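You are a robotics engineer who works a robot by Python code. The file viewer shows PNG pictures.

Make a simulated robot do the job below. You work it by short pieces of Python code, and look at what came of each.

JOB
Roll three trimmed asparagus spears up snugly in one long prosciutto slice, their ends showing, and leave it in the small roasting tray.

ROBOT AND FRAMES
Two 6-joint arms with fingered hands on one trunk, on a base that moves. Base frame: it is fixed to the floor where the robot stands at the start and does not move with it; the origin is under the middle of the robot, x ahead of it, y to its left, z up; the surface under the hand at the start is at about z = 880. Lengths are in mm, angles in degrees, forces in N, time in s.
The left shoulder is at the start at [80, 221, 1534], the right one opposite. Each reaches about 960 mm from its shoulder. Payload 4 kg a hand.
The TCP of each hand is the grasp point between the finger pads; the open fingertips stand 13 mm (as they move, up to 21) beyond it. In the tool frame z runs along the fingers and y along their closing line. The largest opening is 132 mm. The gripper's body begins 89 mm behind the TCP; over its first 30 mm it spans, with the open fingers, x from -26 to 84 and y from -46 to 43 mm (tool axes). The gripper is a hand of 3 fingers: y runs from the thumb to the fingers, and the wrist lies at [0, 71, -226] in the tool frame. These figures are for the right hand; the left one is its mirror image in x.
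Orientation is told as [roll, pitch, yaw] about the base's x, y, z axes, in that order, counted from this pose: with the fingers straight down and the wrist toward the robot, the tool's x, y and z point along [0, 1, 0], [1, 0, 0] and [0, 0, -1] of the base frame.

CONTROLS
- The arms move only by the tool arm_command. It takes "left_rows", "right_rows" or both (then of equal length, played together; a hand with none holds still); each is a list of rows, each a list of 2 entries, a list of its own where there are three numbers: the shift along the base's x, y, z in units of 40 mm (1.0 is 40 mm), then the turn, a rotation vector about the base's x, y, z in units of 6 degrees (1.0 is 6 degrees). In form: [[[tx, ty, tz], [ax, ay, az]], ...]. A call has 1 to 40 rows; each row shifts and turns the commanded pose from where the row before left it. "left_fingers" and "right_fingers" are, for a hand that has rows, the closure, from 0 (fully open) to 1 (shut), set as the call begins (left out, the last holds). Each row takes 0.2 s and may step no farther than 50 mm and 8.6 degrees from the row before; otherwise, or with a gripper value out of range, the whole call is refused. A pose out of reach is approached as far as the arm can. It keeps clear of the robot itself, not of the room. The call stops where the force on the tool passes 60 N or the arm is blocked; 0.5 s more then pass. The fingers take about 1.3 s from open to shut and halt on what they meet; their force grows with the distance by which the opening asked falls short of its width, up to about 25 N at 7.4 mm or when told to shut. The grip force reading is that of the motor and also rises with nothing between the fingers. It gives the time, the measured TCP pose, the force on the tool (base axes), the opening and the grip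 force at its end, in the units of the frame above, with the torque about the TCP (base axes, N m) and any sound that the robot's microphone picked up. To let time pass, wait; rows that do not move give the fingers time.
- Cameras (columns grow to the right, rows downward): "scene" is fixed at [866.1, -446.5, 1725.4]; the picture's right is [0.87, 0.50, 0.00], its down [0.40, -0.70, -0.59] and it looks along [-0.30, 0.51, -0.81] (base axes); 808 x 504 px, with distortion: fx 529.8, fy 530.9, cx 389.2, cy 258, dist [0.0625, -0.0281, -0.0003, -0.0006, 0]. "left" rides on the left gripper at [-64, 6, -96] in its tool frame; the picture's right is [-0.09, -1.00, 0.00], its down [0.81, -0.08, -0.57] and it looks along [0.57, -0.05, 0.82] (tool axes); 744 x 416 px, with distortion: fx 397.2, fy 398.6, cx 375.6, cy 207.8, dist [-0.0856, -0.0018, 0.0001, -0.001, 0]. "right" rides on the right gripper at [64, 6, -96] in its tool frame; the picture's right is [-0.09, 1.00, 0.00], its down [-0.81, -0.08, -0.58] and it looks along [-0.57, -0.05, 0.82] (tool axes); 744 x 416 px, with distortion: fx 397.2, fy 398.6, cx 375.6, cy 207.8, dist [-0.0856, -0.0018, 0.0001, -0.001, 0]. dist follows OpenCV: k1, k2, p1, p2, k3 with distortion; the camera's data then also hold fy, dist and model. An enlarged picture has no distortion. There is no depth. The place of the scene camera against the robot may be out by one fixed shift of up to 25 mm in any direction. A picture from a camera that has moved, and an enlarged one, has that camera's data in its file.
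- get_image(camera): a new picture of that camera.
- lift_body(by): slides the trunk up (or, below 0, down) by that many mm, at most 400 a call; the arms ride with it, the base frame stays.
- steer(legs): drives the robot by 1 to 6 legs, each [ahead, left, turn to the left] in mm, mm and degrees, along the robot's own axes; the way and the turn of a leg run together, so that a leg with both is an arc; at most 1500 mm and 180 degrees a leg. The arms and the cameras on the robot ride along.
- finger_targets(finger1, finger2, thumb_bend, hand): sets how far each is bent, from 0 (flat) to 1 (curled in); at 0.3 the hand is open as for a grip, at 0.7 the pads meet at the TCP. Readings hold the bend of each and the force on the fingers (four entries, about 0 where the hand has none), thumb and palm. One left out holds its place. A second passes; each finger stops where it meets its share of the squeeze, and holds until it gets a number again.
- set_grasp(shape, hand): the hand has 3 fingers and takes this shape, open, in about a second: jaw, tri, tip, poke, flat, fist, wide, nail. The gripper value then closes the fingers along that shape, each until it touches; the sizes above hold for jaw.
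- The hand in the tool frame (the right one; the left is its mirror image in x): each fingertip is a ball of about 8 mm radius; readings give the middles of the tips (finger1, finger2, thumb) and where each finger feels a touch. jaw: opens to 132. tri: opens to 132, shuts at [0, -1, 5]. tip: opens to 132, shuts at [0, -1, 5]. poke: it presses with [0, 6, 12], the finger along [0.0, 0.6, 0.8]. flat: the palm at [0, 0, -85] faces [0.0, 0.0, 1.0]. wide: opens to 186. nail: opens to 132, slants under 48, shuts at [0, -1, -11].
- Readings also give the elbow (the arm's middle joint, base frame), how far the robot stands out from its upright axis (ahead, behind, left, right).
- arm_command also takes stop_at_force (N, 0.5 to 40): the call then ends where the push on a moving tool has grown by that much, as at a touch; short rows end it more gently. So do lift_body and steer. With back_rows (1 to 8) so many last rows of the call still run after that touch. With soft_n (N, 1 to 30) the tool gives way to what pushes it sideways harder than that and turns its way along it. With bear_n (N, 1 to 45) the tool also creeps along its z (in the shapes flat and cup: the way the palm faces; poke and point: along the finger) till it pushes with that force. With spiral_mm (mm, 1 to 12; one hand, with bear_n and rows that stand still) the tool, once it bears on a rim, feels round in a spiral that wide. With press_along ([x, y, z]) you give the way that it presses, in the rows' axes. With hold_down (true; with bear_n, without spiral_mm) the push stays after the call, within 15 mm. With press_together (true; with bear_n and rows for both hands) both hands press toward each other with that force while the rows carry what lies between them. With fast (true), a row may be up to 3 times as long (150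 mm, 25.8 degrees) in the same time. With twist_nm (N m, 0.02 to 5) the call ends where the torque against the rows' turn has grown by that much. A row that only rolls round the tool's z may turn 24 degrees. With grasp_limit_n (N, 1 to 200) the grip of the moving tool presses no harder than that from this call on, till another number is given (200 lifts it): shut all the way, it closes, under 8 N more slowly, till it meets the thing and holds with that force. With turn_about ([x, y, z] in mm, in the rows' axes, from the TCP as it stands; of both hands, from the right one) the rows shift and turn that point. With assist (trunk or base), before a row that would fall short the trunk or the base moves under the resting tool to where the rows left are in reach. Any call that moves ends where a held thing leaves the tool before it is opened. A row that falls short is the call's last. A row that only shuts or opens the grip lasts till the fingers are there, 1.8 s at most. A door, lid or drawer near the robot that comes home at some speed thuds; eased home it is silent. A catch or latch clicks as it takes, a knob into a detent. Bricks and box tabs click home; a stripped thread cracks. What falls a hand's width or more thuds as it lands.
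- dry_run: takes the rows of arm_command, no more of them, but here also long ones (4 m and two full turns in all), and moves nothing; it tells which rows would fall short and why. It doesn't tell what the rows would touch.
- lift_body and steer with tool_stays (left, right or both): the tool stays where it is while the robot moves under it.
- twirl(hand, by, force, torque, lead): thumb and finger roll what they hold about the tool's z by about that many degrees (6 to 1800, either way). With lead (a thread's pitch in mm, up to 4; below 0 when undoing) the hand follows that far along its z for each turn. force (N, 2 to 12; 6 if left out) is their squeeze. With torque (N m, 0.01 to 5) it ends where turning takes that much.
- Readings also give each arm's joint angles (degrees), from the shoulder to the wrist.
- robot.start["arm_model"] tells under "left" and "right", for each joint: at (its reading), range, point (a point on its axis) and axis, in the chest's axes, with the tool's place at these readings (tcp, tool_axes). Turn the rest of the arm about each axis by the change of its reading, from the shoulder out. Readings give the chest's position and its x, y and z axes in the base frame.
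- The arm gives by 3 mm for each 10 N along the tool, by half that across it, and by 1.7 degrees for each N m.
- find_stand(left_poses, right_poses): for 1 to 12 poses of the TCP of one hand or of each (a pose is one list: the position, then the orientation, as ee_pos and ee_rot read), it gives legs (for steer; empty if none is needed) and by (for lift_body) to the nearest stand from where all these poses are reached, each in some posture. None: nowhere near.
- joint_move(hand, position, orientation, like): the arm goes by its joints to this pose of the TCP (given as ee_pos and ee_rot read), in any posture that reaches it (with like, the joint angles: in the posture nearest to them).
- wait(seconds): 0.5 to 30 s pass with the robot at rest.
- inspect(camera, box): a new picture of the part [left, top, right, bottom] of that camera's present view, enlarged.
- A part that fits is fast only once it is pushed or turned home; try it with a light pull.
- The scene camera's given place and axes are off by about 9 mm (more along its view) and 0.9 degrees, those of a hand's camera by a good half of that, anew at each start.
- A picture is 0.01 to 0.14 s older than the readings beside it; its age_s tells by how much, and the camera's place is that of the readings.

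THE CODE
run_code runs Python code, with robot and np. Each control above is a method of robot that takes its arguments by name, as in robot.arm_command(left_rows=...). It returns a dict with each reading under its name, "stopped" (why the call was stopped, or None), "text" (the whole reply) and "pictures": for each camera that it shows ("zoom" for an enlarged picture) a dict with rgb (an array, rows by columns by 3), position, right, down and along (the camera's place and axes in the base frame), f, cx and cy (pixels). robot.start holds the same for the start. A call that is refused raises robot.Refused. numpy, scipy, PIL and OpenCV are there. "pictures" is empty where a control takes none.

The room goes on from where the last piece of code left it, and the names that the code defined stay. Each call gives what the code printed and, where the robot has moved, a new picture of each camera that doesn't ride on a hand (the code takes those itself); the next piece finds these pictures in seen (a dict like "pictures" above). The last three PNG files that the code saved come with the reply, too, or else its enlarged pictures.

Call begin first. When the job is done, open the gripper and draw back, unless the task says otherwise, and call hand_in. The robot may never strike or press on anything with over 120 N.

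Request:
begin()

```text
The code runs in /workdir/runs/start0.
clock: 0.0
left_ee_pos: [727.8, 220.9, 1002.8]
left_ee_rot: [0.0, -28.6, 0.0]
left_ft_force: [-0.1, -0.1, -0.9]
left_torque: [0.01, 0.04, 0.01]
left_width: 131.9
left_finger_force: 0.1
left_shape: jaw
left_bend: [0.3, 0.3, 0.3]
left_finger forces: [0.0, 0.0, 0.0, 0.0, 0.0, 0.1]
left_fingertips: [[-11.9, 74.5, 4.7], [12.7, 73.8, 5.0], [-0.7, -75.2, 4.5]]
left_joint angles: [0.0, 36.6, 0.0, 56.7, 0.0, -104.6, 0.0]
left_elbow: [332.8, 220.8, 1259.1]
right_ee_pos: [652.4, -193.9, 986.1]
right_ee_rot: [0.0, 0.1, 0.0]
right_ft_force: [0.4, 0.1, -0.5]
right_torque: [-0.03, 0.05, 0.02]
right_width: 131.8
right_finger_force: 0.1
right_shape: jaw
right_bend: [0.3, 0.3, 0.3]
right_finger forces: [0.0, 0.0, 0.1, 0.0, 0.0, 0.0]
right_fingertips: [[11.7, 73.8, 4.4], [-11.8, 73.4, 5.5], [0.5, -75.1, 4.4]]
right_joint angles: [-2.4, 51.8, 0.0, 24.3, 1.7, -115.9, 2.6]
right_elbow: [397.7, -210.0, 1331.0]
trunk travel left (down, up): [-787.0, 53.0]
robot x, y, heading: [-0.3, -1.8, 0.0]
stands out: [807.0, 290.0, 293.0, 295.0]
chest position: [5.9, -0.1, 1533.5]
chest axes: [[1.0, 0.0, -0.0039], [0.0, 1.0, -0.0001], [0.0039, 0.0001, 1.0]]
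at 0 s; pictures: scene
```

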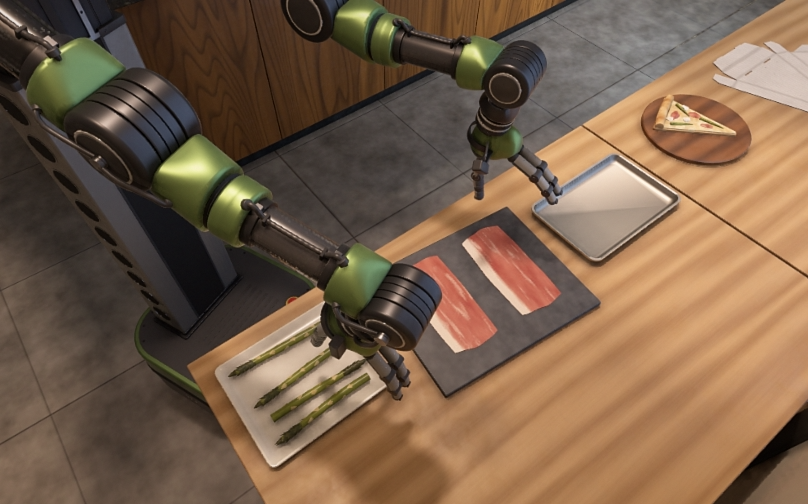

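```python
from PIL import Image
import cv2, json
print(robot.start.keys())
print(robot.start['arm_model'])
def save(p,name): Image.fromarray(np.asarray(p['rgb']).astype(np.uint8)).save(name)
for c in ['left','right']:
    r=robot.get_image(camera=c)
    p=r['pictures'][c]
    print({k:v for k,v in p.items() if k!='rgb'})
    save(p,c+'.png')
r=robot.inspect(camera='scene',box=[190,190,620,480])
print(r['pictures'].keys())
p=r['pictures']['zoom'];print({k:v for k,v in p.items() if k!='rgb'},p['rgb'].shape)
save(p,'z.png')
print({k:v for k,v in robot.start['pictures']['scene'].items() if k!='rgb'})
```

```text
dict_keys(['stopped', 'text', 'clock', 'left_ee_pos', 'left_ee_rot', 'left_ft_force', 'left_torque', 'left_width', 'left_finger_force', 'left_shape', 'left_bend', 'left_finger forces', 'left_fingertips', 'left_joint angles', 'left_elbow', 'right_ee_pos', 'right_ee_rot', 'right_ft_force', 'right_torque', 'right_width', 'right_finger_force', 'right_shape', 'right_bend', 'right_finger forces', 'right_fingertips', 'right_joint angles', 'right_elbow', 'trunk travel left (down, up)', 'robot x, y, heading', 'stands out', 'chest position', 'chest axes', 'pictures', 'arm_model'])
{'left': {'at': [0.0, 36.63, 0.0, 56.74, 0.0, -104.56, -0.02], 'range': [[-107.0, 107.0], [-66.0, 124.0], [0.0, 0.0], [2.0, 147.0], [-164.0, 164.0], [-115.0, 115.0], [-172.0, 172.0]], 'point': [[73.7, 220.7, 104.1], [74.1, 220.7, 0.4], [141.6, 220.7, -89.6], [329.3, 220.7, -276.9], [440.9, 220.7, -307.9], [673.0, 220.8, -293.4], [659.7, 220.8, -362.1]], 'axis': [[-0.0039, -0.0001, 1.0], [0.0001, -1.0, -0.0001], [0.0, 0.0, 0.0], [0.0001, -1.0, -0.0001], [-0.998, 0.0, -0.0625], [0.0001, -1.0, -0.0001], [0.1905, -0.0001, 0.9817]], 'slides': [False, False, False, False, False, False, False], 'tcp': [720.7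, 220.8, -525.0], 'tool_axes': [[0.0002, 1.0, 0.0001], [0.8744, -0.0002, 0.4851], [0.4851, 0.0, -0.8744]]}, 'right': {'at': [-2.42, 51.83, 0.0, 24.28, 1.72, -115.95, 2.61], 'range': [[-107.0, 107.0], [-66.0, 124.0], [0.0, 0.0], [2.0, 147.0], [-164.0, 164.0], [-115.0, 115.0], [-172.0, 172.0]], 'point': [[73.7, -221.0, 104.0], [74.1, -221.0, 0.4], [162.7, -217.2, -68.8], [392.8, -207.5, -200.3], [490.1, -203.4, -263.0], [715.9, -193.9, -318.0], [671.2, -193.9, -371.9]], 'axis': [[0.0039, 0.0001, -1.0], [0.0422, -0.9991, 0.0001], [0.0, 0.0, 0.0], [0.0422, -0.9991, 0.0001], [0.9708, 0.041, -0.2364], [0.0351, -0.999, -0.0291], [-0.6381, 0.0, -0.7699]], 'slides': [False, False, False, False, False, False, False], 'tcp': [646.6, -193.9, -544.0], 'tool_axes': [[-0.0001, 1.0, 0.0], [1.0, 0.0001, 0.0061], [0.0061, 0.0, -1.0]]}}
{'position': array([ 687.8,  156.2, 1090.5]), 'right': array([-0.8747, -0.0919, -0.4758]), 'down': array([-0.3408,  0.8147,  0.4693]), 'along': array([ 0.3444,  0.5727, -0.7438]), 'f': 397.2, 'cx': 375.6, 'cy': 207.8, 'fy': 398.6, 'dist': array([-0.0856, -0.0018,  0.0001, -0.001 ,  0.    ]), 'model': 'radial', 'age_s': 0.04}
{'position': array([ 661.1, -129.5, 1080.2]), 'right': array([ 9.958e-01, -9.180e-02, -7.000e-04]), 'down': array([-0.0747, -0.8143,  0.5756]), 'along': array([-0.0534, -0.5731, -0.8177]), 'f': 397.2, 'cx': 375.6, 'cy': 207.8, 'fy': 398.6, 'dist': array([-0.0856, -0.0018,  0.0001, -0.001 ,  0.    ]), 'model': 'radial', 'age_s': 0.015}
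dict_keys(['zoom'])
{'position': array([ 866.1, -446.5, 1725.4]), 'right': array([0.8674, 0.4975, 0.    ]), 'down': array([ 0.4006, -0.6984, -0.5932]), 'along': array([-0.2951,  0.5145, -0.8051]), 'f': 934.6, 'cx': 376.5, 'cy': 119.5, 'age_s': 0.038} (507, 808, 3)
{'position': array([ 866.1, -446.5, 1725.4]), 'right': array([0.8674, 0.4975, 0.    ]), 'down': array([ 0.4006, -0.6984, -0.5932]), 'along': array([-0.2951,  0.5145, -0.8051]), 'f': 529.8, 'cx': 389.2, 'cy': 258.0, 'fy': 530.9, 'dist': array([ 0.0625, -0.0281, -0.0003, -0.0006,  0.    ]), 'model': 'radial', 'age_s': 0.038}
at 0 s; pictures: left.png, right.png, z.png
```

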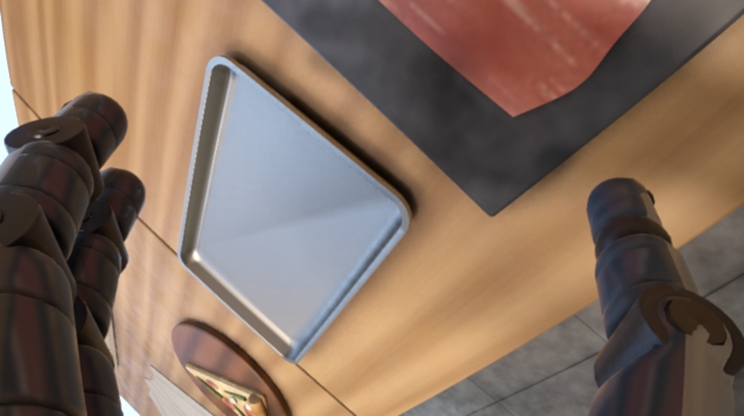

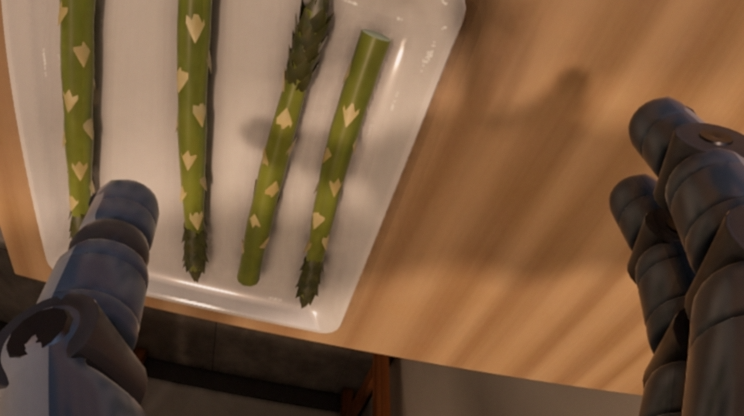

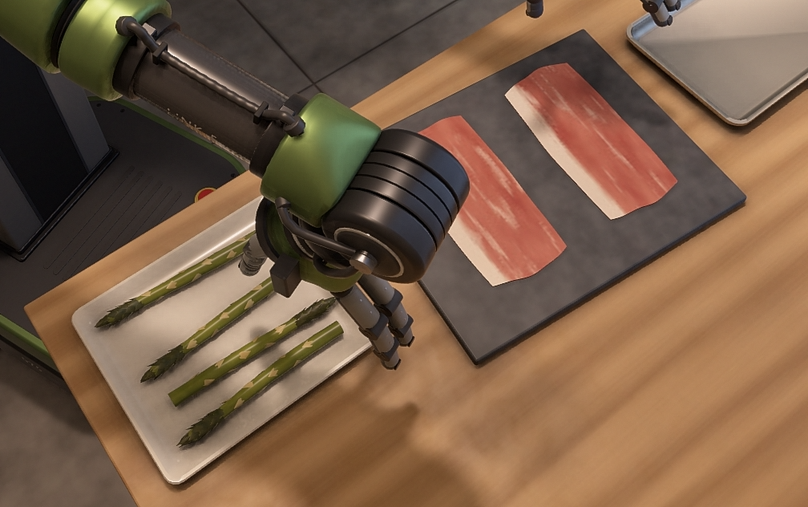

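```python
from scipy.spatial.transform import Rotation as Rot
np.set_printoptions(precision=1,suppress=True,linewidth=150)
R0=np.array([[0,1,0],[1,0,0],[0,0,-1.]]).T
def Rm(rpy): return Rot.from_euler('xyz',rpy,degrees=True).as_matrix()@R0
def rpy_of(R): return Rot.from_matrix(R@R0.T).as_euler('xyz',degrees=True)
def Kd(p):
    K=np.array([[p['f'],0,p['cx']],[0,p.get('fy',p['f']),p['cy']],[0,0,1.]])
    return K,np.array(p.get('dist',np.zeros(5)),float)
def Rc(p): return np.array([p['right'],p['down'],p['along']],float).T
def ray(p,uv):
    K,d=Kd(p)
    n=cv2.undistortPoints(np.array(uv,float).reshape(-1,1,2),K,d).reshape(-1,2)
    v=np.c_[n,np.ones(len(n))]@Rc(p).T
    return v/np.linalg.norm(v,axis=1,keepdims=True)
def onz(p,uv,z):
    v=ray(p,uv);o=np.array(p['position'],float)
    return o+v*((z-o[2])/v[:,2])[:,None]
def proj(p,P):
    K,d=Kd(p);Pc=(np.array(P,float).reshape(-1,3)-p['position'])@Rc(p)
    return cv2.projectPoints(Pc,np.zeros(3),np.zeros(3),K,d)[0].reshape(-1,2)
def tri(obs):
    A=np.zeros((3,3));b=np.zeros(3)
    for p,uv in obs:
        v=ray(p,uv)[0];M=np.eye(3)-np.outer(v,v);A+=M;b+=M@p['position']
    X=np.linalg.solve(A,b)
    return X,[float(np.linalg.norm(np.cross(X-p['position'],ray(p,uv)[0]))) for p,uv in obs]
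def ortho(p,x0,x1,y0,y1,z,s=3,grid=20):
    # picture up = +x, left = +y
    xs=np.arange(x1,x0,-1/s);ys=np.arange(y1,y0,-1/s)
    X,Y=np.meshgrid(xs,ys,indexing='ij')
    P=np.c_[X.ravel(),Y.ravel(),np.full(X.size,z)]
    Pc=(P-p['position'])@Rc(p);K,d=Kd(p)
    n=Pc[:,:2]/np.maximum(Pc[:,2:],1e-3);r2=(n**2).sum(1)
    k=1+d[0]*r2+d[1]*r2**2
    u=n[:,0]*k+2*d[2]*n[:,0]*n[:,1]+d[3]*(r2+2*n[:,0]**2);v=n[:,1]*k+d[2]*(r2+2*n[:,1]**2)+2*d[3]*n[:,0]*n[:,1]
    u=u*K[0,0]+K[0,2];v=v*K[1,1]+K[1,2];u[r2>2.5]=-10
    im=cv2.remap(np.asarray(p['rgb']).astype(np.uint8),u.reshape(X.shape).astype(np.float32),v.reshape(X.shape).astype(np.float32),cv2.INTER_CUBIC)
    if grid:
        ov=im.copy()
        for x in np.arange(np.ceil(x0/grid)*grid,x1,grid):
            r=int(round((x1-x)*s));cv2.line(ov,(0,r),(im.shape[1],r),(0,255,255),1)
        for y in np.arange(np.ceil(y0/grid)*grid,y1,grid):
            c=int(round((y1-y)*s));cv2.line(ov,(c,0),(c,im.shape[0]),(0,255,255),1)
        im=cv2.addWeighted(im,0.75,ov,0.25,0)
        for x in np.arange(np.ceil(x0/grid)*grid,x1,grid):
            cv2.putText(im,'%d'%x,(0,int((x1-x)*s)-1),0,0.38,(0,255,255),1)
        for y in np.arange(np.ceil(y0/grid)*grid,y1,grid):
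            cv2.putText(im,'%d'%y,(int((y1-y)*s)+1,11),0,0.38,(0,255,255),1)
    return im
def sv(im,name): Image.fromarray(im).save(name)
S=dict(robot.start)
def upd(r):
    for k,v in r.items():
        if k not in('pictures',): S[k]=v
    return r
def show(h=None):
    for hh in ([h] if h else ['left','right']):
        print(hh,'pos',S[hh+'_ee_pos'],'rot',S[hh+'_ee_rot'],'F',S[hh+'_ft_force'],'w',S[hh+'_width'],'gf',S[hh+'_finger_force'],'J',S[hh+'_joint angles'])
    if S.get('stopped'): print('STOPPED',S['stopped'])
def img(c):
    r=robot.get_image(camera=c);return r['pictures'][c]
def zoom(c,box):
    return robot.inspect(camera=c,box=[int(b) for b in box])['pictures']['zoom']
sc0=img('scene')
sv(ortho(sc0,430,900,-450,600,885,s=1.4,grid=50),'o.png')
print(robot.dry_run(right_rows=[[[0,0,3],[0,-5,0]]])['text'])
```

```text
right hand would fall short: row 1 (row 1: joint 5 at its end (1 is at the shoulder); short by 120.0 mm and 29.0 degrees; no clear posture reaches the last pose from here; it does with the tool turned by [0.0, -15.0, 0.0] degrees about the base axes; with assist the robot looks for a place from which the rows are in reach)
right fingertips at the last pose, as now bent (base frame): [[717.0, -182.0, 1140.0], [717.0, -206.0, 1140.0], [588.0, -194.0, 1066.0]]
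at 0 s; pictures: scene, o.png
```

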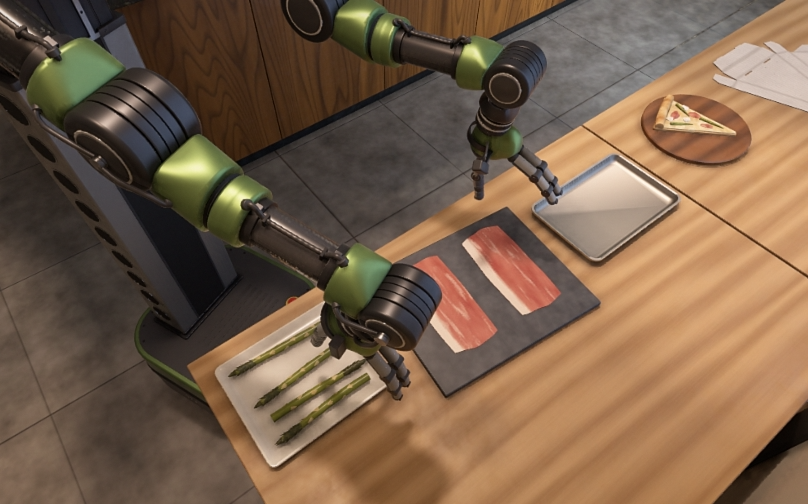

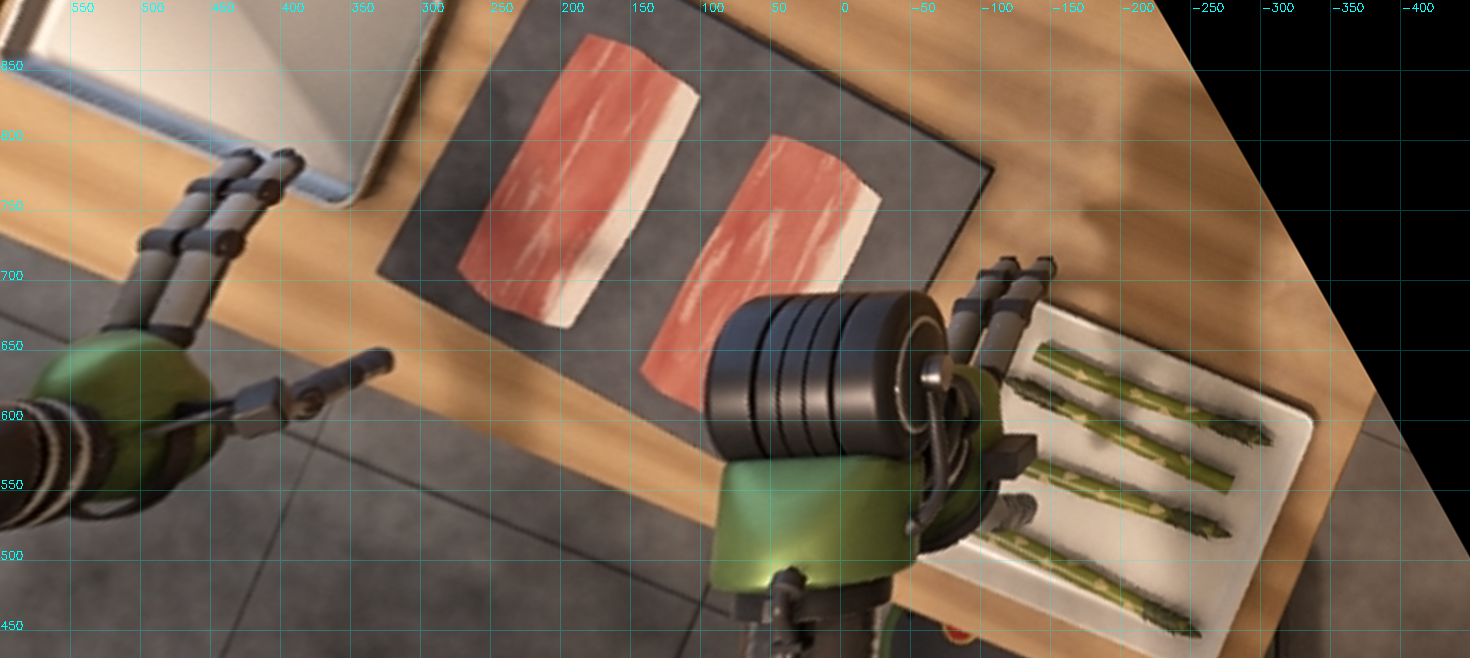

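```python
from scipy.optimize import least_squares
AM=robot.start['arm_model']
IDX=[0,1,3,4,5,6]
def fk(h,q,pts=False):
    m=AM[h];R=np.eye(3);t=np.zeros(3);P=[]
    for i in range(7):
        p=np.array(m['point'][i]);P.append(R@p+t)
        if i==2: continue
        a=np.array(m['axis'][i]);a=a/np.linalg.norm(a)
        Ri=Rot.from_rotvec(a*np.radians(q[i]-m['at'][i])).as_matrix()
        t=t+R@(p-Ri@p);R=R@Ri
    out=(R@np.array(m['tcp'])+t,R@np.array(m['tool_axes']).T)
    return out+(np.array(P),) if pts else out
def chest():
    return np.array(S['chest position'],float),np.array(S['chest axes'],float).T
def chest_at(x,y,hd,z):
    Rz=Rot.from_euler('z',hd,degrees=True).as_matrix()
    return np.array([x,y,0])+Rz@np.array([6,0,z]),Rz
def ik(h,pos,R,q0=None,ch=None):
    c,C=ch or chest()
    pl=C.T@(np.array(pos)-c);Rl=C.T@R
    q0=np.array(S[h+'_joint angles'] if q0 is None else q0,float)
    rg=np.array(AM[h]['range'])[IDX]
    def f(x):
        q=np.zeros(7);q[IDX]=x;p,Rr=fk(h,q)
        return np.r_[p-pl,200*Rot.from_matrix(Rr@Rl.T).as_rotvec()]
    s=least_squares(f,np.clip(q0[IDX],rg[:,0]+.01,rg[:,1]-.01),bounds=(rg[:,0],rg[:,1]),max_nfev=40)
    q=np.zeros(7);q[IDX]=s.x
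    return q,np.linalg.norm(s.fun)
def Ry(a): return Rot.from_euler('y',a,degrees=True).as_matrix()
def Rx(a): return Rot.from_euler('x',a,degrees=True).as_matrix()
def Rz(a): return Rot.from_euler('z',a,degrees=True).as_matrix()
import time
t=time.time()
for z in [1533,1585]:
  for x in [450,550,650,750]:
    out=[]
    for pit in [-90,-70,-45,0,15,30,45]:
        q,e=ik('right',[x,-100,900],Rm([0,pit,0]),ch=chest_at(0,0,0,z))
        out.append('%d:%s(%d)'%(pit,'ok' if e<1 else 'X',q[5]))
    print(z,x,out)
print(time.time()-t)
```

```text
1533 450 ['-90:ok(-34)', '-70:ok(-51)', '-45:ok(-83)', '0:X(-114)', '15:X(-111)', '30:X(-114)', '45:X(-114)']
1533 550 ['-90:ok(-25)', '-70:ok(-50)', '-45:ok(-83)', '0:X(-114)', '15:X(-111)', '30:X(-114)', '45:X(-114)']
1533 650 ['-90:ok(-19)', '-70:ok(-47)', '-45:ok(-79)', '0:X(-96)', '15:X(-103)', '30:X(-109)', '45:X(-114)']
1533 750 ['-90:X(-11)', '-70:ok(-38)', '-45:ok(-63)', '0:X(-87)', '15:X(-94)', '30:X(-101)', '45:X(-107)']
1585 450 ['-90:ok(-31)', '-70:ok(-43)', '-45:ok(-74)', '0:X(-114)', '15:X(-114)', '30:X(-114)', '45:X(-114)']
1585 550 ['-90:ok(-20)', '-70:ok(-41)', '-45:ok(-74)', '0:ok(-99)', '15:X(-103)', '30:X(-109)', '45:X(-114)']
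1585 650 ['-90:ok(-15)', '-70:ok(-36)', '-45:ok(-68)', '0:X(-88)', '15:X(-96)', '30:X(-102)', '45:X(-109)']
1585 750 ['-90:X(-8)', '-70:X(-21)', '-45:X(-48)', '0:X(-80)', '15:X(-87)', '30:X(-94)', '45:X(-101)']
2.2735612392425537
at 0 s; pictures: none, as the robot has not moved
```

```python
def pose(h): return np.array(S[h+'_ee_pos'],float),Rm(S[h+'_ee_rot'])
def rows_to(h,pos=None,R=None,step=30,astep=6,n=None,frm=None):
    p0,Ra=frm or pose(h)
    d=np.zeros(3) if pos is None else np.array(pos,float)-p0
    rv=np.zeros(3) if R is None else np.degrees(Rot.from_matrix(R@Ra.T).as_rotvec())
    n=n or max(1,int(np.ceil(max(np.linalg.norm(d)/step,np.linalg.norm(rv)/astep))))
    return [[list(d/n/40),list(rv/n/6)] for _ in range(n)]
ZR=[[0,0,0],[0,0,0]]
def cmd(**kw):
    r=upd(robot.arm_command(**kw))
    if r.get('stopped'): print('STOPPED:',r['stopped'])
    return r
def move(h,pos=None,R=None,step=30,astep=6,fing=None,**kw):
    rows=rows_to(h,pos,R,step,astep)
    r=None
    for i in range(0,len(rows),40):
        a={h+'_rows':rows[i:i+40]}
        if fing is not None: a[h+'_fingers']=fing
        r=cmd(**a,**kw)
        if r.get('stopped'): break
    return r
def rel(h,d,**kw): return move(h,pose(h)[0]+np.array(d,float),**kw)
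def dry(h,pos,R):
    return robot.dry_run(**{h+'_rows':rows_to(h,pos,R,45,8)[:40]})['text']
tp,tR=[600,-300,1100],Rm([0,-45,-25])
print(dry('right',tp,tR))
r=move('right',tp,tR);show()
print(r['text'])
z=zoom('scene',[200,280,420,480]);save(z,'z1.png')
z2=zoom('scene',[390,190,620,400]);save(z2,'z2.png')
```

```text
right hand would fall short: row 1, 2, 3, 4, 5, 6, 7 (row 1: joint 5 at its end (1 is at the shoulder); short by 24.0 mm and 7.0 degrees; another posture of the arm reaches the last pose; with assist the robot looks for a place from which the rows are in reach)
right fingertips at the last pose, as now bent (base frame): [[654.0, -313.0, 1150.0], [644.0, -335.0, 1150.0], [553.0, -279.0, 1045.0]]
left pos [729.9, 221.7, 1002.3] rot [-0.1, -28.5, 0.0] F [-0.1, 0.6, 0.4] w 131.9 gf 0.0 J [0.1, 36.7, 0.0, 56.6, 0.0, -104.6, -0.1]
right pos [655.3, -193.7, 985.6] rot [0.0, 0.2, 0.0] F [-0.2, -0.2, -0.8] w 131.8 gf 0.2 J [-2.4, 52.6, 0.0, 22.8, 1.7, -115.3, 2.5]
clock: 0.7
left_ee_pos: [729.9, 221.7, 1002.3]
left_ee_rot: [-0.1, -28.5, 0.0]
left_ft_force: [-0.1, 0.6, 0.4]
left_torque: [-0.03, 0.0, 0.01]
left_width: 131.9
left_finger_force: 0.0
left_shape: jaw
left_bend: [0.3, 0.3, 0.3]
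left_finger forces: [0.0, 0.0, 0.0, 0.0, 0.0, 0.0]
left_fingertips: [[-11.9, 74.5, 4.7], [12.7, 73.8, 5.0], [-0.7, -75.2, 4.5]]
left_joint angles: [0.1, 36.7, 0.0, 56.6, 0.0, -104.6, -0.1]
left_elbow: [334.1, 220.7, 1259.4]
right_ee_pos: [655.3, -193.7, 985.6]
right_ee_rot: [0.0, 0.2, 0.0]
right_ft_force: [-0.2, -0.2, -0.8]
right_torque: [-0.01, 0.03, -0.03]
right_width: 131.8
right_finger_force: 0.2
right_shape: jaw
right_bend: [0.3, 0.3, 0.3]
right_finger forces: [0.0, 0.0, 0.0, 0.1, 0.0, 0.0]
right_fingertips: [[11.7, 73.8, 4.4], [-11.8, 73.4, 5.5], [0.5, -75.1, 4.4]]
right_joint angles: [-2.4, 52.6, 0.0, 22.8, 1.7, -115.3, 2.5]
right_elbow: [400.3, -207.3, 1339.7]
right hand out of reach, approached as far as the arm can: row 1 (row 1: joint 5 at its end (1 is at the shoulder); short by 18.0 mm and 5.0 degrees)
right joints allow a turn about the tool's z of: [170.0, -170.0]
trunk travel left (down, up): [-787.0, 53.0]
robot x, y, heading: [-0.3, -1.8, 0.0]
stands out: [807.0, 290.0, 293.0, 295.0]
chest position: [6.0, -0.1, 1533.5]
chest axes: [[1.0, 0.0, -0.0039], [0.0, 1.0, -0.0001], [0.0039, 0.0001, 1.0]]
at 1 s; pictures: scene, z1.png, z2.png
```

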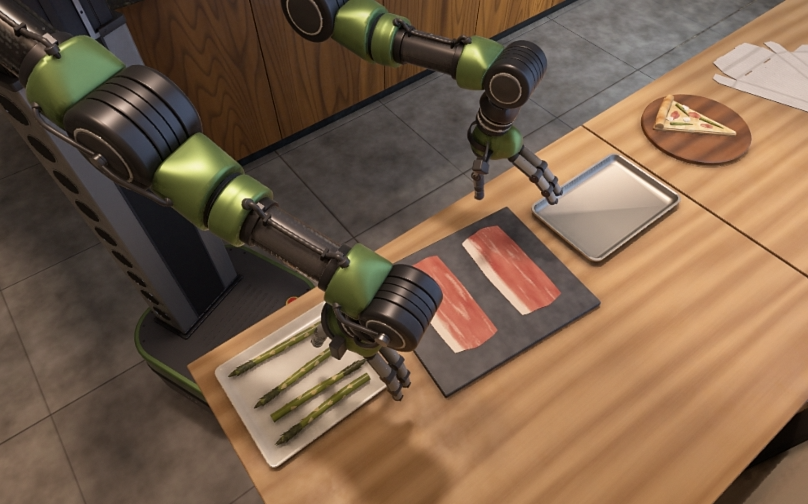

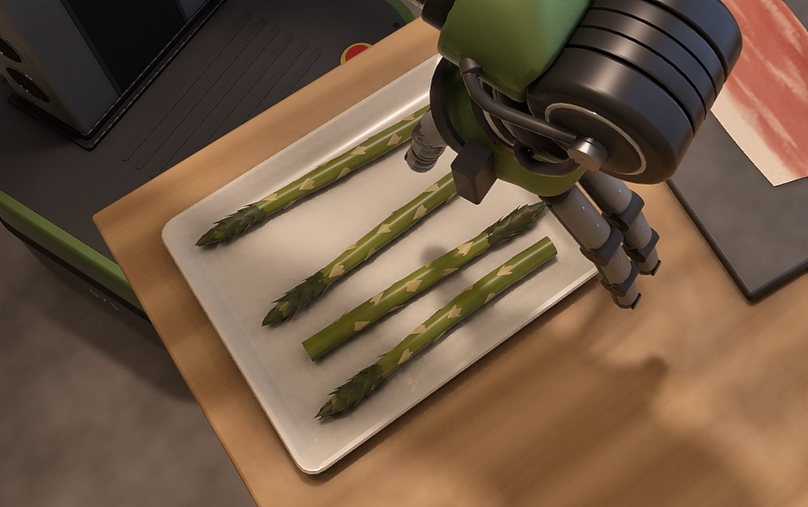

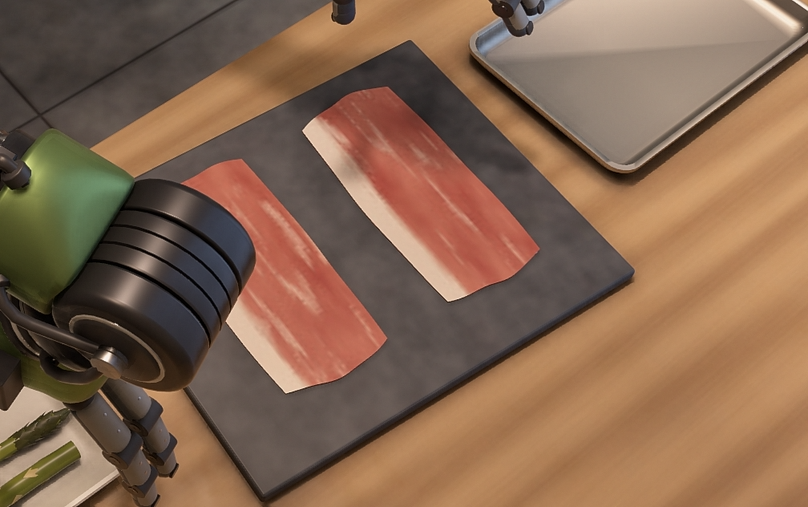

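```python
def short(r):
    return [l for l in r['text'].split('\n') if 'reach' in l or 'short' in l or 'sound' in l or 'heard' in l]
_cmd=cmd
def cmd(**kw):
    r=upd(robot.arm_command(**kw))
    if r.get('stopped'): print('STOPPED:',r['stopped'])
    known=('clock','left_','right_','trunk travel','robot x','stands out','chest ','left joints allow','right joints allow')
    ex=[l for l in r['text'].split('\n') if l.strip() and not l.startswith(known)]
    if ex: print('NOTE:',ex)
    r['extra']=ex
    return r
print(dry('right',[650,-194,995],Rm([0,-25,0])))
r=move('right',[650,-194,995],Rm([0,-25,0]))
tp,tR=[560,-420,1100],Rm([0,-55,-25])
print(dry('right',tp,tR))
r=move('right',tp,tR);show()
z=zoom('scene',[200,280,420,480]);save(z,'z1.png')
z2=zoom('scene',[370,190,620,400]);save(z2,'z2.png')
```

```text
right hand would fall short: row 1, 2, 3, 4 (row 1: joint 5 at its end (1 is at the shoulder); short by 3.0 mm and 6.0 degrees; another posture of the arm reaches the last pose; with assist the robot looks for a place from which the rows are in reach)
right fingertips at the last pose, as now bent (base frame): [[716.0, -183.0, 1023.0], [716.0, -207.0, 1023.0], [581.0, -195.0, 961.0]]
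NOTE: ['right hand out of reach, approached as far as the arm can: row 1 (row 1: joint 5 at its end (1 is at the shoulder); short by 2.0 mm and 5.0 degrees)']
right hand would fall short: row 1, 2, 3, 4, 5, 6, 7, 8 (row 1: joint 5 at its end (1 is at the shoulder); short by 33.0 mm and 7.0 degrees; another posture of the arm reaches the last pose; with assist the robot looks for a place from which the rows are in reach)
right fingertips at the last pose, as now bent (base frame): [[604.0, -429.0, 1159.0], [594.0, -451.0, 1159.0], [521.0, -404.0, 1038.0]]
NOTE: ['right hand out of reach, approached as far as the arm can: row 1 (row 1: joint 5 at its end (1 is at the shoulder); short by 27.0 mm and 6.0 degrees)']
left pos [729.9, 221.6, 1002.5] rot [-0.1, -28.5, 0.0] F [-0.6, 0.8, -0.5] w 131.9 gf 0.1 J [0.0, 36.7, 0.0, 56.6, 0.0, -104.6, -0.1]
right pos [654.9, -195.6, 985.4] rot [-0.2, -0.4, 0.0] F [-0.3, 0.0, 0.6] w 131.8 gf 0.1 J [-2.4, 51.1, 0.0, 25.9, 1.5, -116.3, 2.6]
at 2 s; pictures: scene, z1.png, z2.png
```

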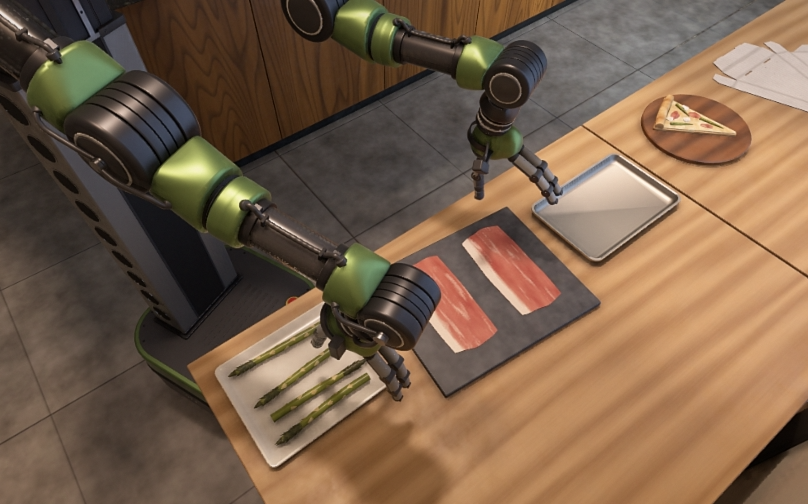

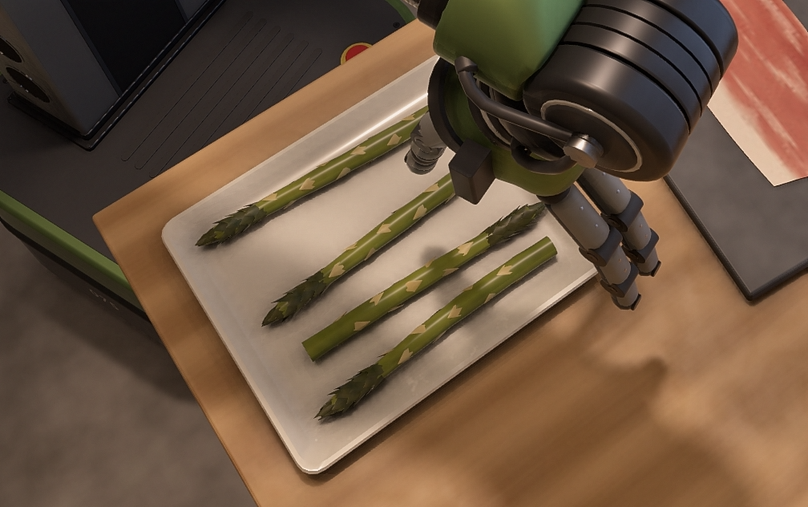

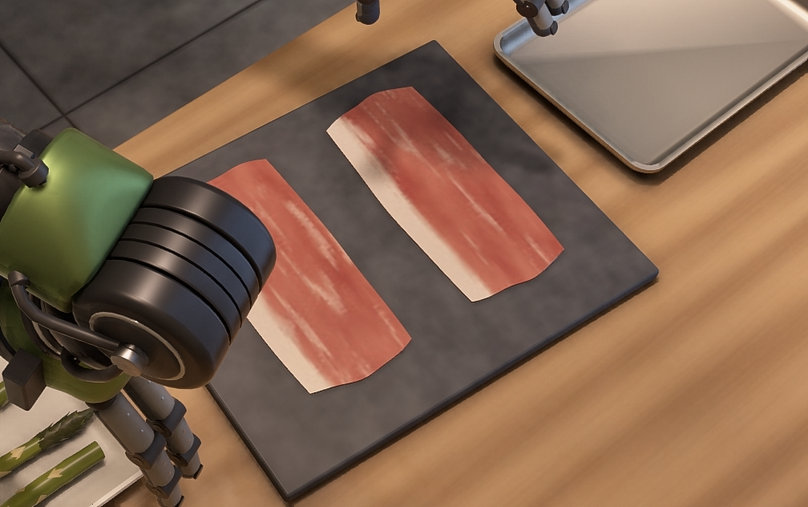

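```python
def fkw(h,q,pts=False):
    c,C=chest();o=fk(h,q,pts)
    return (c+C@o[0],C@o[1])+((o[2]@C.T+c,) if pts else ())
def jrows(h,pos,R,q0=None,maxs=35,maxa=7,verbose=True):
    qa=np.array(S[h+'_joint angles'],float)
    qb,e=ik(h,pos,R,q0)
    if e>1: raise Exception('IK %.1f %s'%(e,qb))
    p0,Ra=pose(h);pf,Rf=fkw(h,qa);dp=p0-pf;dR=Rot.from_matrix(Ra@Rf.T).as_rotvec()
    for n in range(2,120):
        PP=[];RR=[]
        for s in np.linspace(0,1,n+1):
            p,Rr=fkw(h,qa+(qb-qa)*s);PP.append(p+dp*(1-s));RR.append(Rot.from_rotvec(dR*(1-s)).as_matrix()@Rr)
        d=np.diff(PP,axis=0);rv=np.array([np.degrees(Rot.from_matrix(RR[i+1]@RR[i].T).as_rotvec()) for i in range(n)])
        if np.linalg.norm(d,axis=1).max()<maxs and np.linalg.norm(rv,axis=1).max()<maxa: break
    if verbose: print('q',qb,'n',n,'minz',np.min(np.array(PP)[:,2]).round())
    return [[list(d[i]/40),list(rv[i]/6)] for i in range(n)],np.array(PP),RR
def jgo(h,pos,R,q0=None,fing=None,**kw):
    rows,PP,RR=jrows(h,pos,R,q0,**kw)
    if len(rows)<=40:
        t=robot.dry_run(**{h+'_rows':rows})['text']
        if 'fall short' in t and 'no row' not in t: print('DRY',t);return None
    for i in range(0,len(rows),40):
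        a={h+'_rows':rows[i:i+40]}
        if fing is not None: a[h+'_fingers']=fing
        r=cmd(**a)
        if r.get('stopped') or r['extra']: break
    return r
tp,tR=[640,-470,1100],Rm([0,-55,-25])
rows,PP,RR=jrows('right',tp,tR);print(PP)
print(robot.dry_run(right_rows=rows)['text'])
```

```text
q [ 23.6  16.1   0.   97.7  -0.4 -98.8   1.3] n 12 minz 982.0
[[ 654.9 -195.6  985.4]
 [ 668.  -217.6  982.7]
 [ 678.9 -240.6  982.2]
 [ 687.3 -264.3  984. ]
 [ 693.1 -288.5  988.2]
 [ 696.3 -313.   994.6]
 [ 696.7 -337.4 1003.3]
 [ 694.3 -361.7 1014.2]
 [ 689.1 -385.5 1027.3]
 [ 681.  -408.4 1042.5]
 [ 670.1 -430.4 1059.7]
 [ 656.4 -451.  1078.9]
 [ 640.  -470.  1100. ]]
every row is in reach
right fingertips at the last pose, as now bent (base frame): [[684.0, -479.0, 1159.0], [674.0, -501.0, 1158.0], [601.0, -453.0, 1037.0]]
at 2 s; pictures: scene
```

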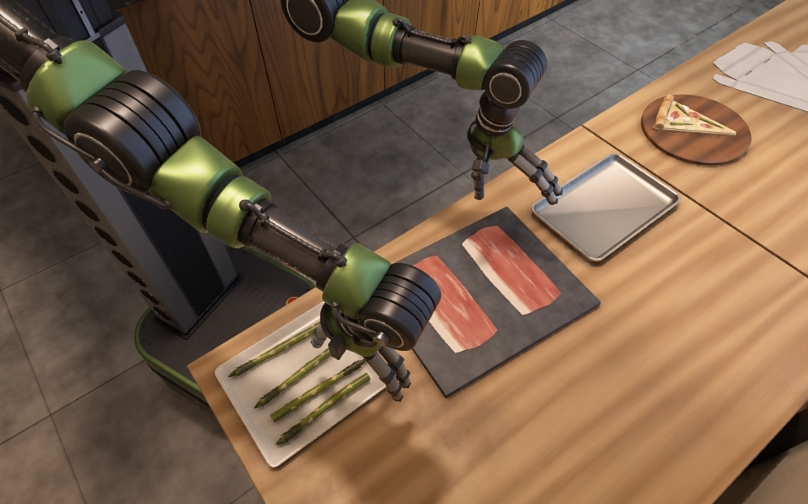

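```python
tp,tR=[500,-560,1080],Rm([0,-55,-40])
r=jgo('right',tp,tR);show()
z=zoom('scene',[200,280,420,480]);save(z,'z1.png')
z2=zoom('scene',[370,190,620,400]);save(z2,'z2.png')
sc0=zoom('scene',[180,130,700,480])
sv(ortho(sc0,400,1020,-400,640,885,s=1.4,grid=50),'o.png')
```

```text
q [ 38.5   4.6   0.  109.4  -0.4 -99.    1.4] n 15 minz 970.0
left pos [727.8, 219.9, 1004.3] rot [-0.1, -28.5, 0.0] F [-1.3, -0.1, 0.1] w 131.9 gf 0.0 J [0.0, 36.9, 0.0, 56.1, 0.0, -104.4, 0.0]
right pos [498.2, -560.1, 1080.2] rot [0.3, -55.0, -40.4] F [-0.7, 0.2, -0.4] w 131.8 gf 0.1 J [39.0, 4.1, 0.0, 110.1, -0.1, -99.1, 1.2]
at 6 s; pictures: scene, z1.png, z2.png, o.png
```

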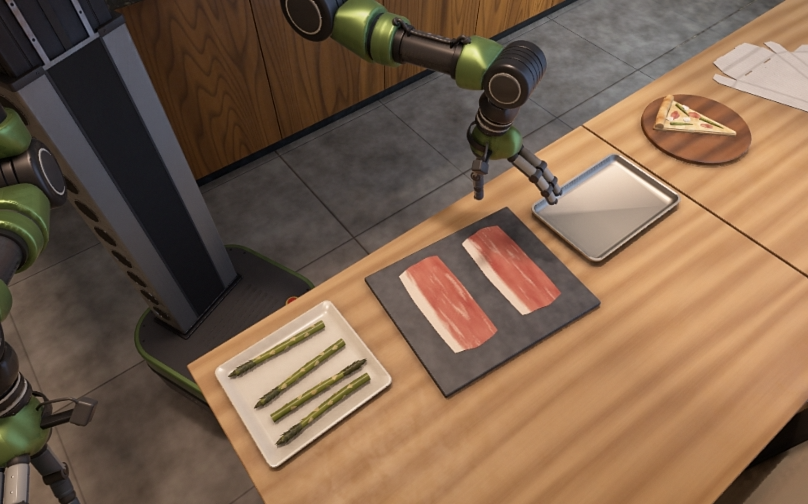

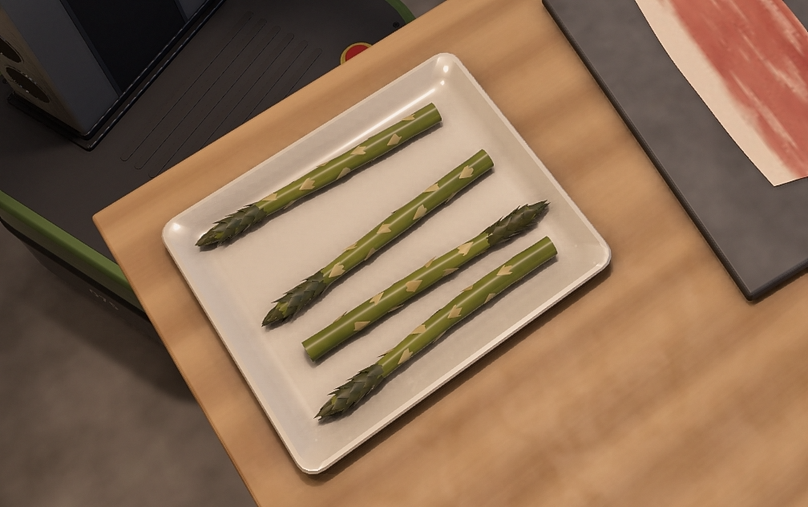

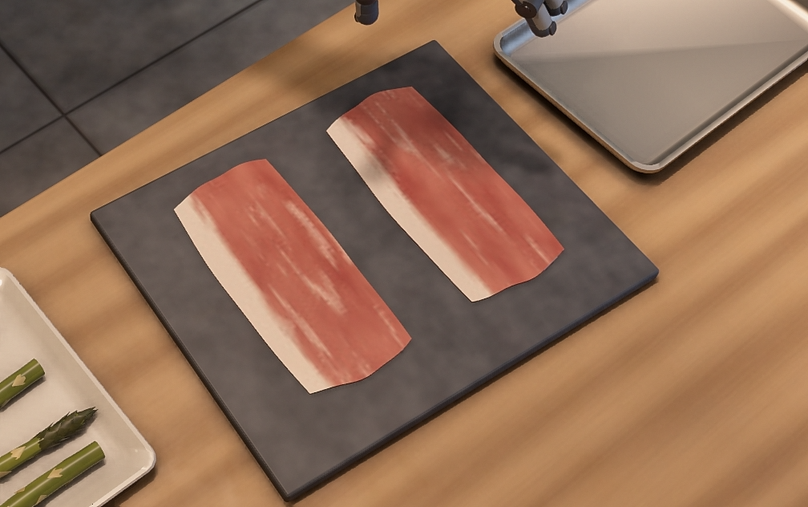

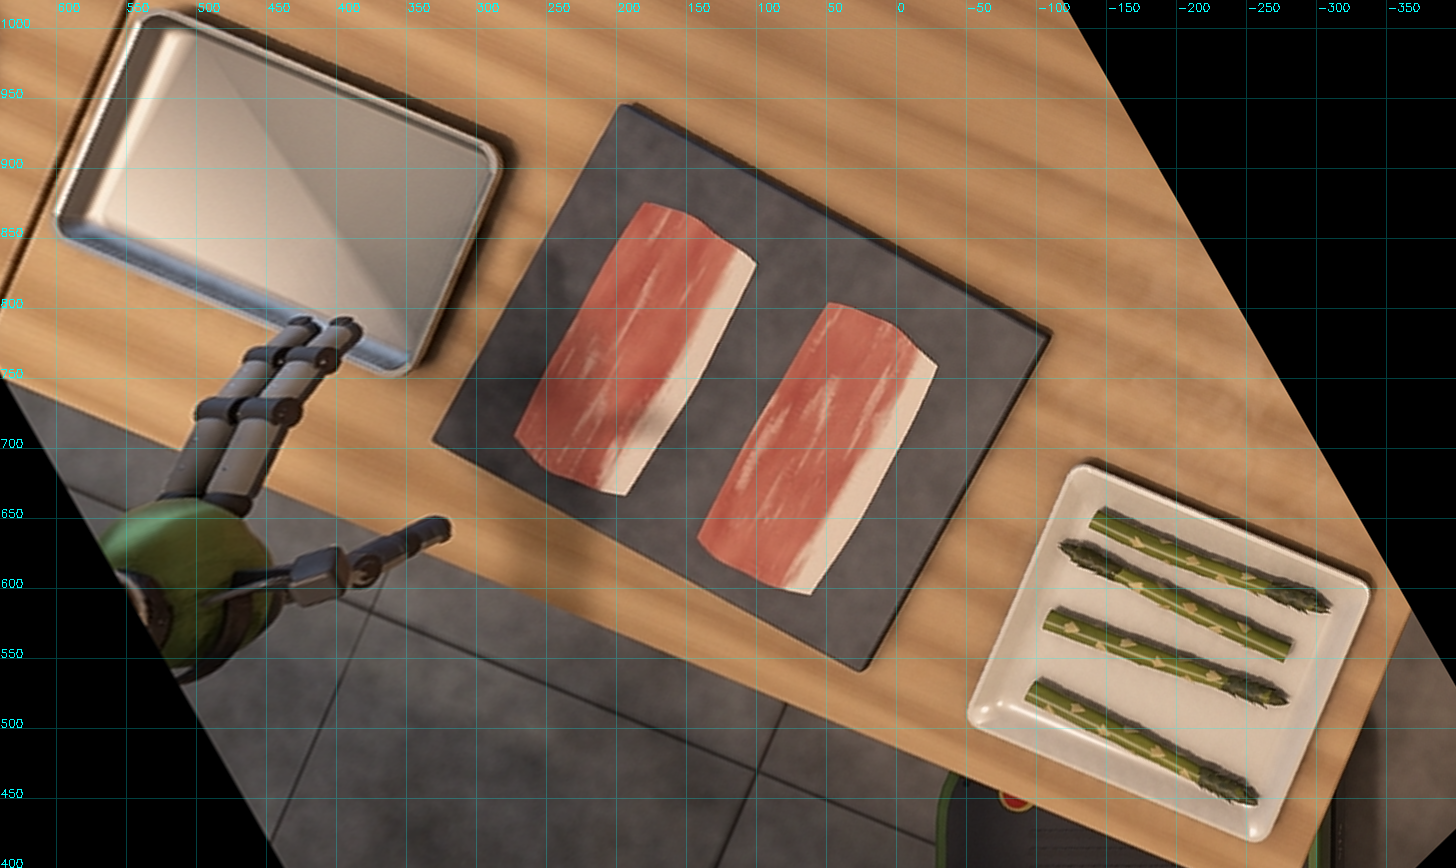

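```python
def ik_all(h,pos,R,ch):
    # analytic-ish: multi seed
    best=[]
    for q4,q5,q6 in [(0,-80,0),(0,-30,160),(0,-30,-160),(90,-60,-90),(-90,-60,90),(90,-60,90),(-90,-60,-90),(0,40,160),(0,40,-160)]:
        q,e=ik(h,pos,R,[0,30,0,60,q4,q5,q6],ch)
        if e<1 and not any(np.abs(q-b).max()<2 for b in best): best.append(q)
    return best
# faster analytic IK
def mk(h):
    m=AM[h];q0=np.zeros(7);p,R,P=fk(h,q0,True)
    return p,R,P
for h in ['left','right']:
    p,R,P=mk(h);print(h,p,R.round(3).tolist());print(P)
    m=AM[h];ax=[]
    for i in range(7):
        q=np.zeros(7);q[i]=1
        ax.append((Rot.from_matrix(fk(h,q)[1]@R.T).as_rotvec()*57.296).round(3).tolist())
    print(ax)
```

```text
left [ 168.5  220.8 -934.5] [[-0.0, 0.764, 0.646], [1.0, 0.0, 0.0], [0.0, 0.646, -0.764]]
[[  73.7  220.7  104.1]
 [  74.1  220.7    0.4]
 [  74.6  220.7 -112.1]
 [ 113.4  220.7 -374.4]
 [  75.9  220.7 -484. ]
 [  76.8  220.8 -716.5]
 [  77.1  220.8 -786.5]]
[[-0.004, -0.0, 1.0], [0.0, -1.0, -0.0], [0.0, -0.0, -0.0], [0.0, -1.0, -0.0], [-0.004, -0.0, 1.0], [0.0, -1.0, -0.0], [-0.004, -0.0, 1.0]]
right [ 168.5 -220.9 -934.5] [[0.0, 0.764, 0.646], [1.0, -0.0, -0.0], [0.0, 0.646, -0.764]]
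[[  73.7 -221.   104. ]
 [  74.1 -221.     0.4]
 [  74.5 -220.9 -112.1]
 [ 113.4 -220.9 -374.4]
 [  76.  -220.9 -484. ]
 [  76.8 -220.9 -716.6]
 [  77.1 -220.9 -786.6]]
[[0.004, 0.0, -1.0], [-0.0, -1.0, -0.0], [0.0, -0.0, -0.0], [-0.0, -1.0, -0.0], [0.004, 0.0, -1.0], [-0.0, -1.0, -0.0], [0.004, 0.0, -1.0]]
at 6 s; pictures: none, as the robot has not moved
```

```python
T0=np.array([[0,0.764,0.646],[1,0,0],[0,0.646,-0.764]]);T0[:,1]/=np.linalg.norm(T0[:,1]);T0[:,2]/=np.linalg.norm(T0[:,2])
T0=Ry(0.22)@T0 if False else T0
def ry(a): c,s=np.cos(a),np.sin(a);return np.array([[c,0,s],[0,1,0],[-s,0,c]])
def rz(a): c,s=np.cos(a),np.sin(a);return np.array([[c,-s,0],[s,c,0],[0,0,1]])
wrap=lambda a:(a+180)%360-180
def aik(h,pos,R,ch=None,lim=True,mg=2):
    c,C=ch or chest();sg=1 if h=='left' else -1
    w=C.T@(np.array(pos)+R@np.array([0,70.6,-226])-c)-np.array([74.1,sg*220.8,0.4]);Rl=C.T@R
    yaw=np.arctan2(w[1],w[0]);r=np.hypot(w[0],w[1]);z=w[2]
    L1=np.hypot(39.3,374.8);a1=np.arctan2(39.3,374.8);L2=np.hypot(36.6,342.1);a2=np.arctan2(-36.6,342.1)
    d=np.hypot(r,z);cs=(d*d-L1*L1-L2*L2)/(2*L1*L2)
    if abs(cs)>0.995: return []
    b=np.arccos(cs);phi=np.arctan2(r,-z)-np.arctan2(L2*np.sin(b),L1+L2*cs)
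    q1=phi-a1;q3=b+a1-a2
    M=(rz(yaw)@ry(-(q1+q3))).T@Rl@T0.T
    out=[]
    for s in (1,-1):
        be=s*np.arccos(np.clip(M[2,2],-1,1));al=np.arctan2(s*M[1,2],s*M[0,2]);ga=np.arctan2(s*M[2,1],-s*M[2,0])
        q=np.degrees([sg*yaw,q1,0,q3,sg*al,-be,sg*ga])
        rg=np.array(AM[h]['range'])
        ok=all(rg[i,0]+mg<=q[i]<=rg[i,1]-mg for i in IDX)
        if ok or not lim: out.append(q)
    return out
for h in ['left','right']: print(aik(h,*pose(h),lim=False),S[h+'_joint angles'])
def rng(h,ch,pos,base,angs=np.arange(-120,121,5)):
    s=''
    for a in angs:
        o=aik(h,pos,Ry(a)@base,ch)
        s+='.' if not o else ('B' if len(o)==2 else ('n' if o[0][5]<0 else 'p'))
        if a==0 or a==-5: s+='|'
    return s
for H in [1585,1500,1400]:
  for D in [480,560,640]:
    ch=chest_at(0,0,0,H)
    print(H,D,'R yaw0  ',rng('right',ch,[D,-70,905],Rx(15)@Rm([0,0,0])),' R yaw180',rng('right',ch,[D,-70,905],Rx(15)@Rm([0,0,180])))
```

```text
[array([   0.1,   38.1,    0. ,   53.4,    0.1, -103.1,   -0.1]), array([   0.1,   38.1,    0. ,   53.4, -179.9,  103.1,  179.9])] [0.0, 36.9, 0.0, 56.1, 0.0, -104.4, 0.0]
[array([ 38.3,   4.3,   0. , 109.3,  -0.2, -98.7,   1.8]), array([  38.3,    4.3,    0. ,  109.3,  179.8,   98.7, -178.2])] [39.0, 4.1, 0.0, 110.1, -0.1, -99.1, 1.2]
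1585 480 R yaw0   ..BBBBBBnnnnnnnnnnnnnnnn|.|........................  R yaw180 ............nnBBBBBBBnnn|n|nnnnnnnnnn..............
1585 560 R yaw0   ....BBBnnnnnnnnnnnnnnnnn|.|........................  R yaw180 ................nBBBnnnn|n|nnnnnn..................
1585 640 R yaw0   .....ppnnnnnnnnnnnnnn...|.|........................  R yaw180 ..................nnnnnn|n|nn......................
1500 480 R yaw0   BBBBBBBnnnnnnnnnnnnn....|.|........................  R yaw180 ..........BBBBBBBBBBnnnn|n|nnnnnnnnnnnn............
1500 560 R yaw0   pBBBBBnnnnnnnnnnnnnnn...|.|........................  R yaw180 ..............BBBBnnnnnn|n|nnnnnnnnn...............
1500 640 R yaw0   .ppBBnnnnnnnnnnnnnnnnnn.|.|........................  R yaw180 ................BBnnnnnn|n|nnnnnn..................
1400 480 R yaw0   BBBBBBnnnnnnnnnnn.......|.|........................  R yaw180 .pp..ppppBBBBBBBBBBnnnnn|n|nnnnnnnnnnnnnnn.........
1400 560 R yaw0   BBBBnnnnnnnnnnnnn.......|.|........................  R yaw180 ...........pBBBBBnnnnnnn|n|nnnnnnnnnnnn............
1400 640 R yaw0   pBBnnnnnnnnnnnnnnn......|.|........................  R yaw180 .............BBBnnnnnnnn|n|nnnnnnnn................
at 6 s; pictures: none, as the robot has not moved
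```

```python
def planeview(p,O,A,B,a0,a1,b0,b1,s=3,grid=10):
    # picture right = +A, up = +B
    aa=np.arange(a0,a1,1/s);bb=np.arange(b1,b0,-1/s)
    Bm,Am=np.meshgrid(bb,aa,indexing='ij')
    P=np.array(O,float)+Am.reshape(-1,1)*A+Bm.reshape(-1,1)*B
    Pc=(P-p['position'])@Rc(p);K,d=Kd(p)
    n=Pc[:,:2]/np.maximum(Pc[:,2:],1e-3);r2=(n**2).sum(1)
    k=1+d[0]*r2+d[1]*r2**2
    u=n[:,0]*k+2*d[2]*n[:,0]*n[:,1]+d[3]*(r2+2*n[:,0]**2);v=n[:,1]*k+d[2]*(r2+2*n[:,1]**2)+2*d[3]*n[:,0]*n[:,1]
    u=u*K[0,0]+K[0,2];v=v*K[1,1]+K[1,2];u[r2>2.5]=-10
    im=cv2.remap(np.asarray(p['rgb']).astype(np.uint8),u.reshape(Am.shape).astype(np.float32),v.reshape(Am.shape).astype(np.float32),cv2.INTER_CUBIC)
    if grid:
        ov=im.copy()
        for a in np.arange(np.ceil(a0/grid)*grid,a1,grid):
            c=int(round((a-a0)*s));cv2.line(ov,(c,0),(c,im.shape[0]),(0,255,255),1)
        for b in np.arange(np.ceil(b0/grid)*grid,b1,grid):
            r=int(round((b1-b)*s));cv2.line(ov,(0,r),(im.shape[1],r),(0,255,255),1)
        im=cv2.addWeighted(im,0.78,ov,0.22,0)
        g2=grid*(2 if grid*s<35 else 1)
        for a in np.arange(np.ceil(a0/g2)*g2,a1,g2): cv2.putText(im,'%d'%a,(int((a-a0)*s)+1,11),0,0.38,(0,255,255),1)
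        for b in np.arange(np.ceil(b0/g2)*g2,b1,g2): cv2.putText(im,'%d'%b,(0,int((b1-b)*s)-1),0,0.38,(0,255,255),1)
    return im
def grip(h,f,n=1,**kw): return cmd(**{h+'_rows':[ZR]*n,h+'_fingers':f},**kw)
def gam(im,g=0.6): return (255*(im/255.)**g).astype(np.uint8)
ims=[]
for shape,fs in [('jaw',[0.5,0.8,1.0]),('tip',[0.8,1.0]),('nail',[0.8])]:
    upd(robot.set_grasp(shape=shape,hand='right'))
    for f in fs:
        grip('right',f)
        print(shape,f,S['right_width'],S['right_fingertips'],S['right_bend'],S['right_finger_force'])
        p=img('right');P,R=pose('right')
        ims.append(gam(planeview(p,P+R[:,0]*8,R[:,1],-R[:,2],-70,70,-25,95,s=3.3)))
sv(np.vstack([np.hstack(ims[:3]),np.hstack(ims[3:])]),'f.png')
upd(robot.set_grasp(shape='jaw',hand='right'));
```

```text
jaw 0.5 65.2 [[11.9, 41.1, 5.2], [-12.7, 41.4, 5.4], [-0.2, -41.8, 4.2]] [0.5, 0.5, 0.5] 0.1
jaw 0.8 24.7 [[11.7, 21.1, 5.6], [-11.6, 20.5, 5.4], [-0.5, -22.0, 3.1]] [0.62, 0.62, 0.62] 0.0
jaw 1.0 0.0 [[12.4, 1.7, 3.1], [-11.8, 2.3, 2.7], [-0.1, -1.4, 1.1]] [0.73, 0.73, 0.74] 25.6
tip 0.8 26.6 [[12.3, 17.7, 4.4], [-12.1, 18.0, 3.8], [0.8, -18.4, 1.7]] [0.64, 0.64, 0.63] 0.0
tip 1.0 0.0 [[12.0, 3.3, 3.9], [-11.8, 2.7, 3.8], [-0.4, -0.6, 0.9]] [0.72, 0.72, 0.71] 25.1
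nail 0.8 26.2 [[12.0, 20.8, -9.6], [-12.4, 20.7, -9.9], [0.1, -21.6, -11.2]] [0.67, 0.67, 0.48] 0.0
at 21 s; pictures: scene, f.png
```

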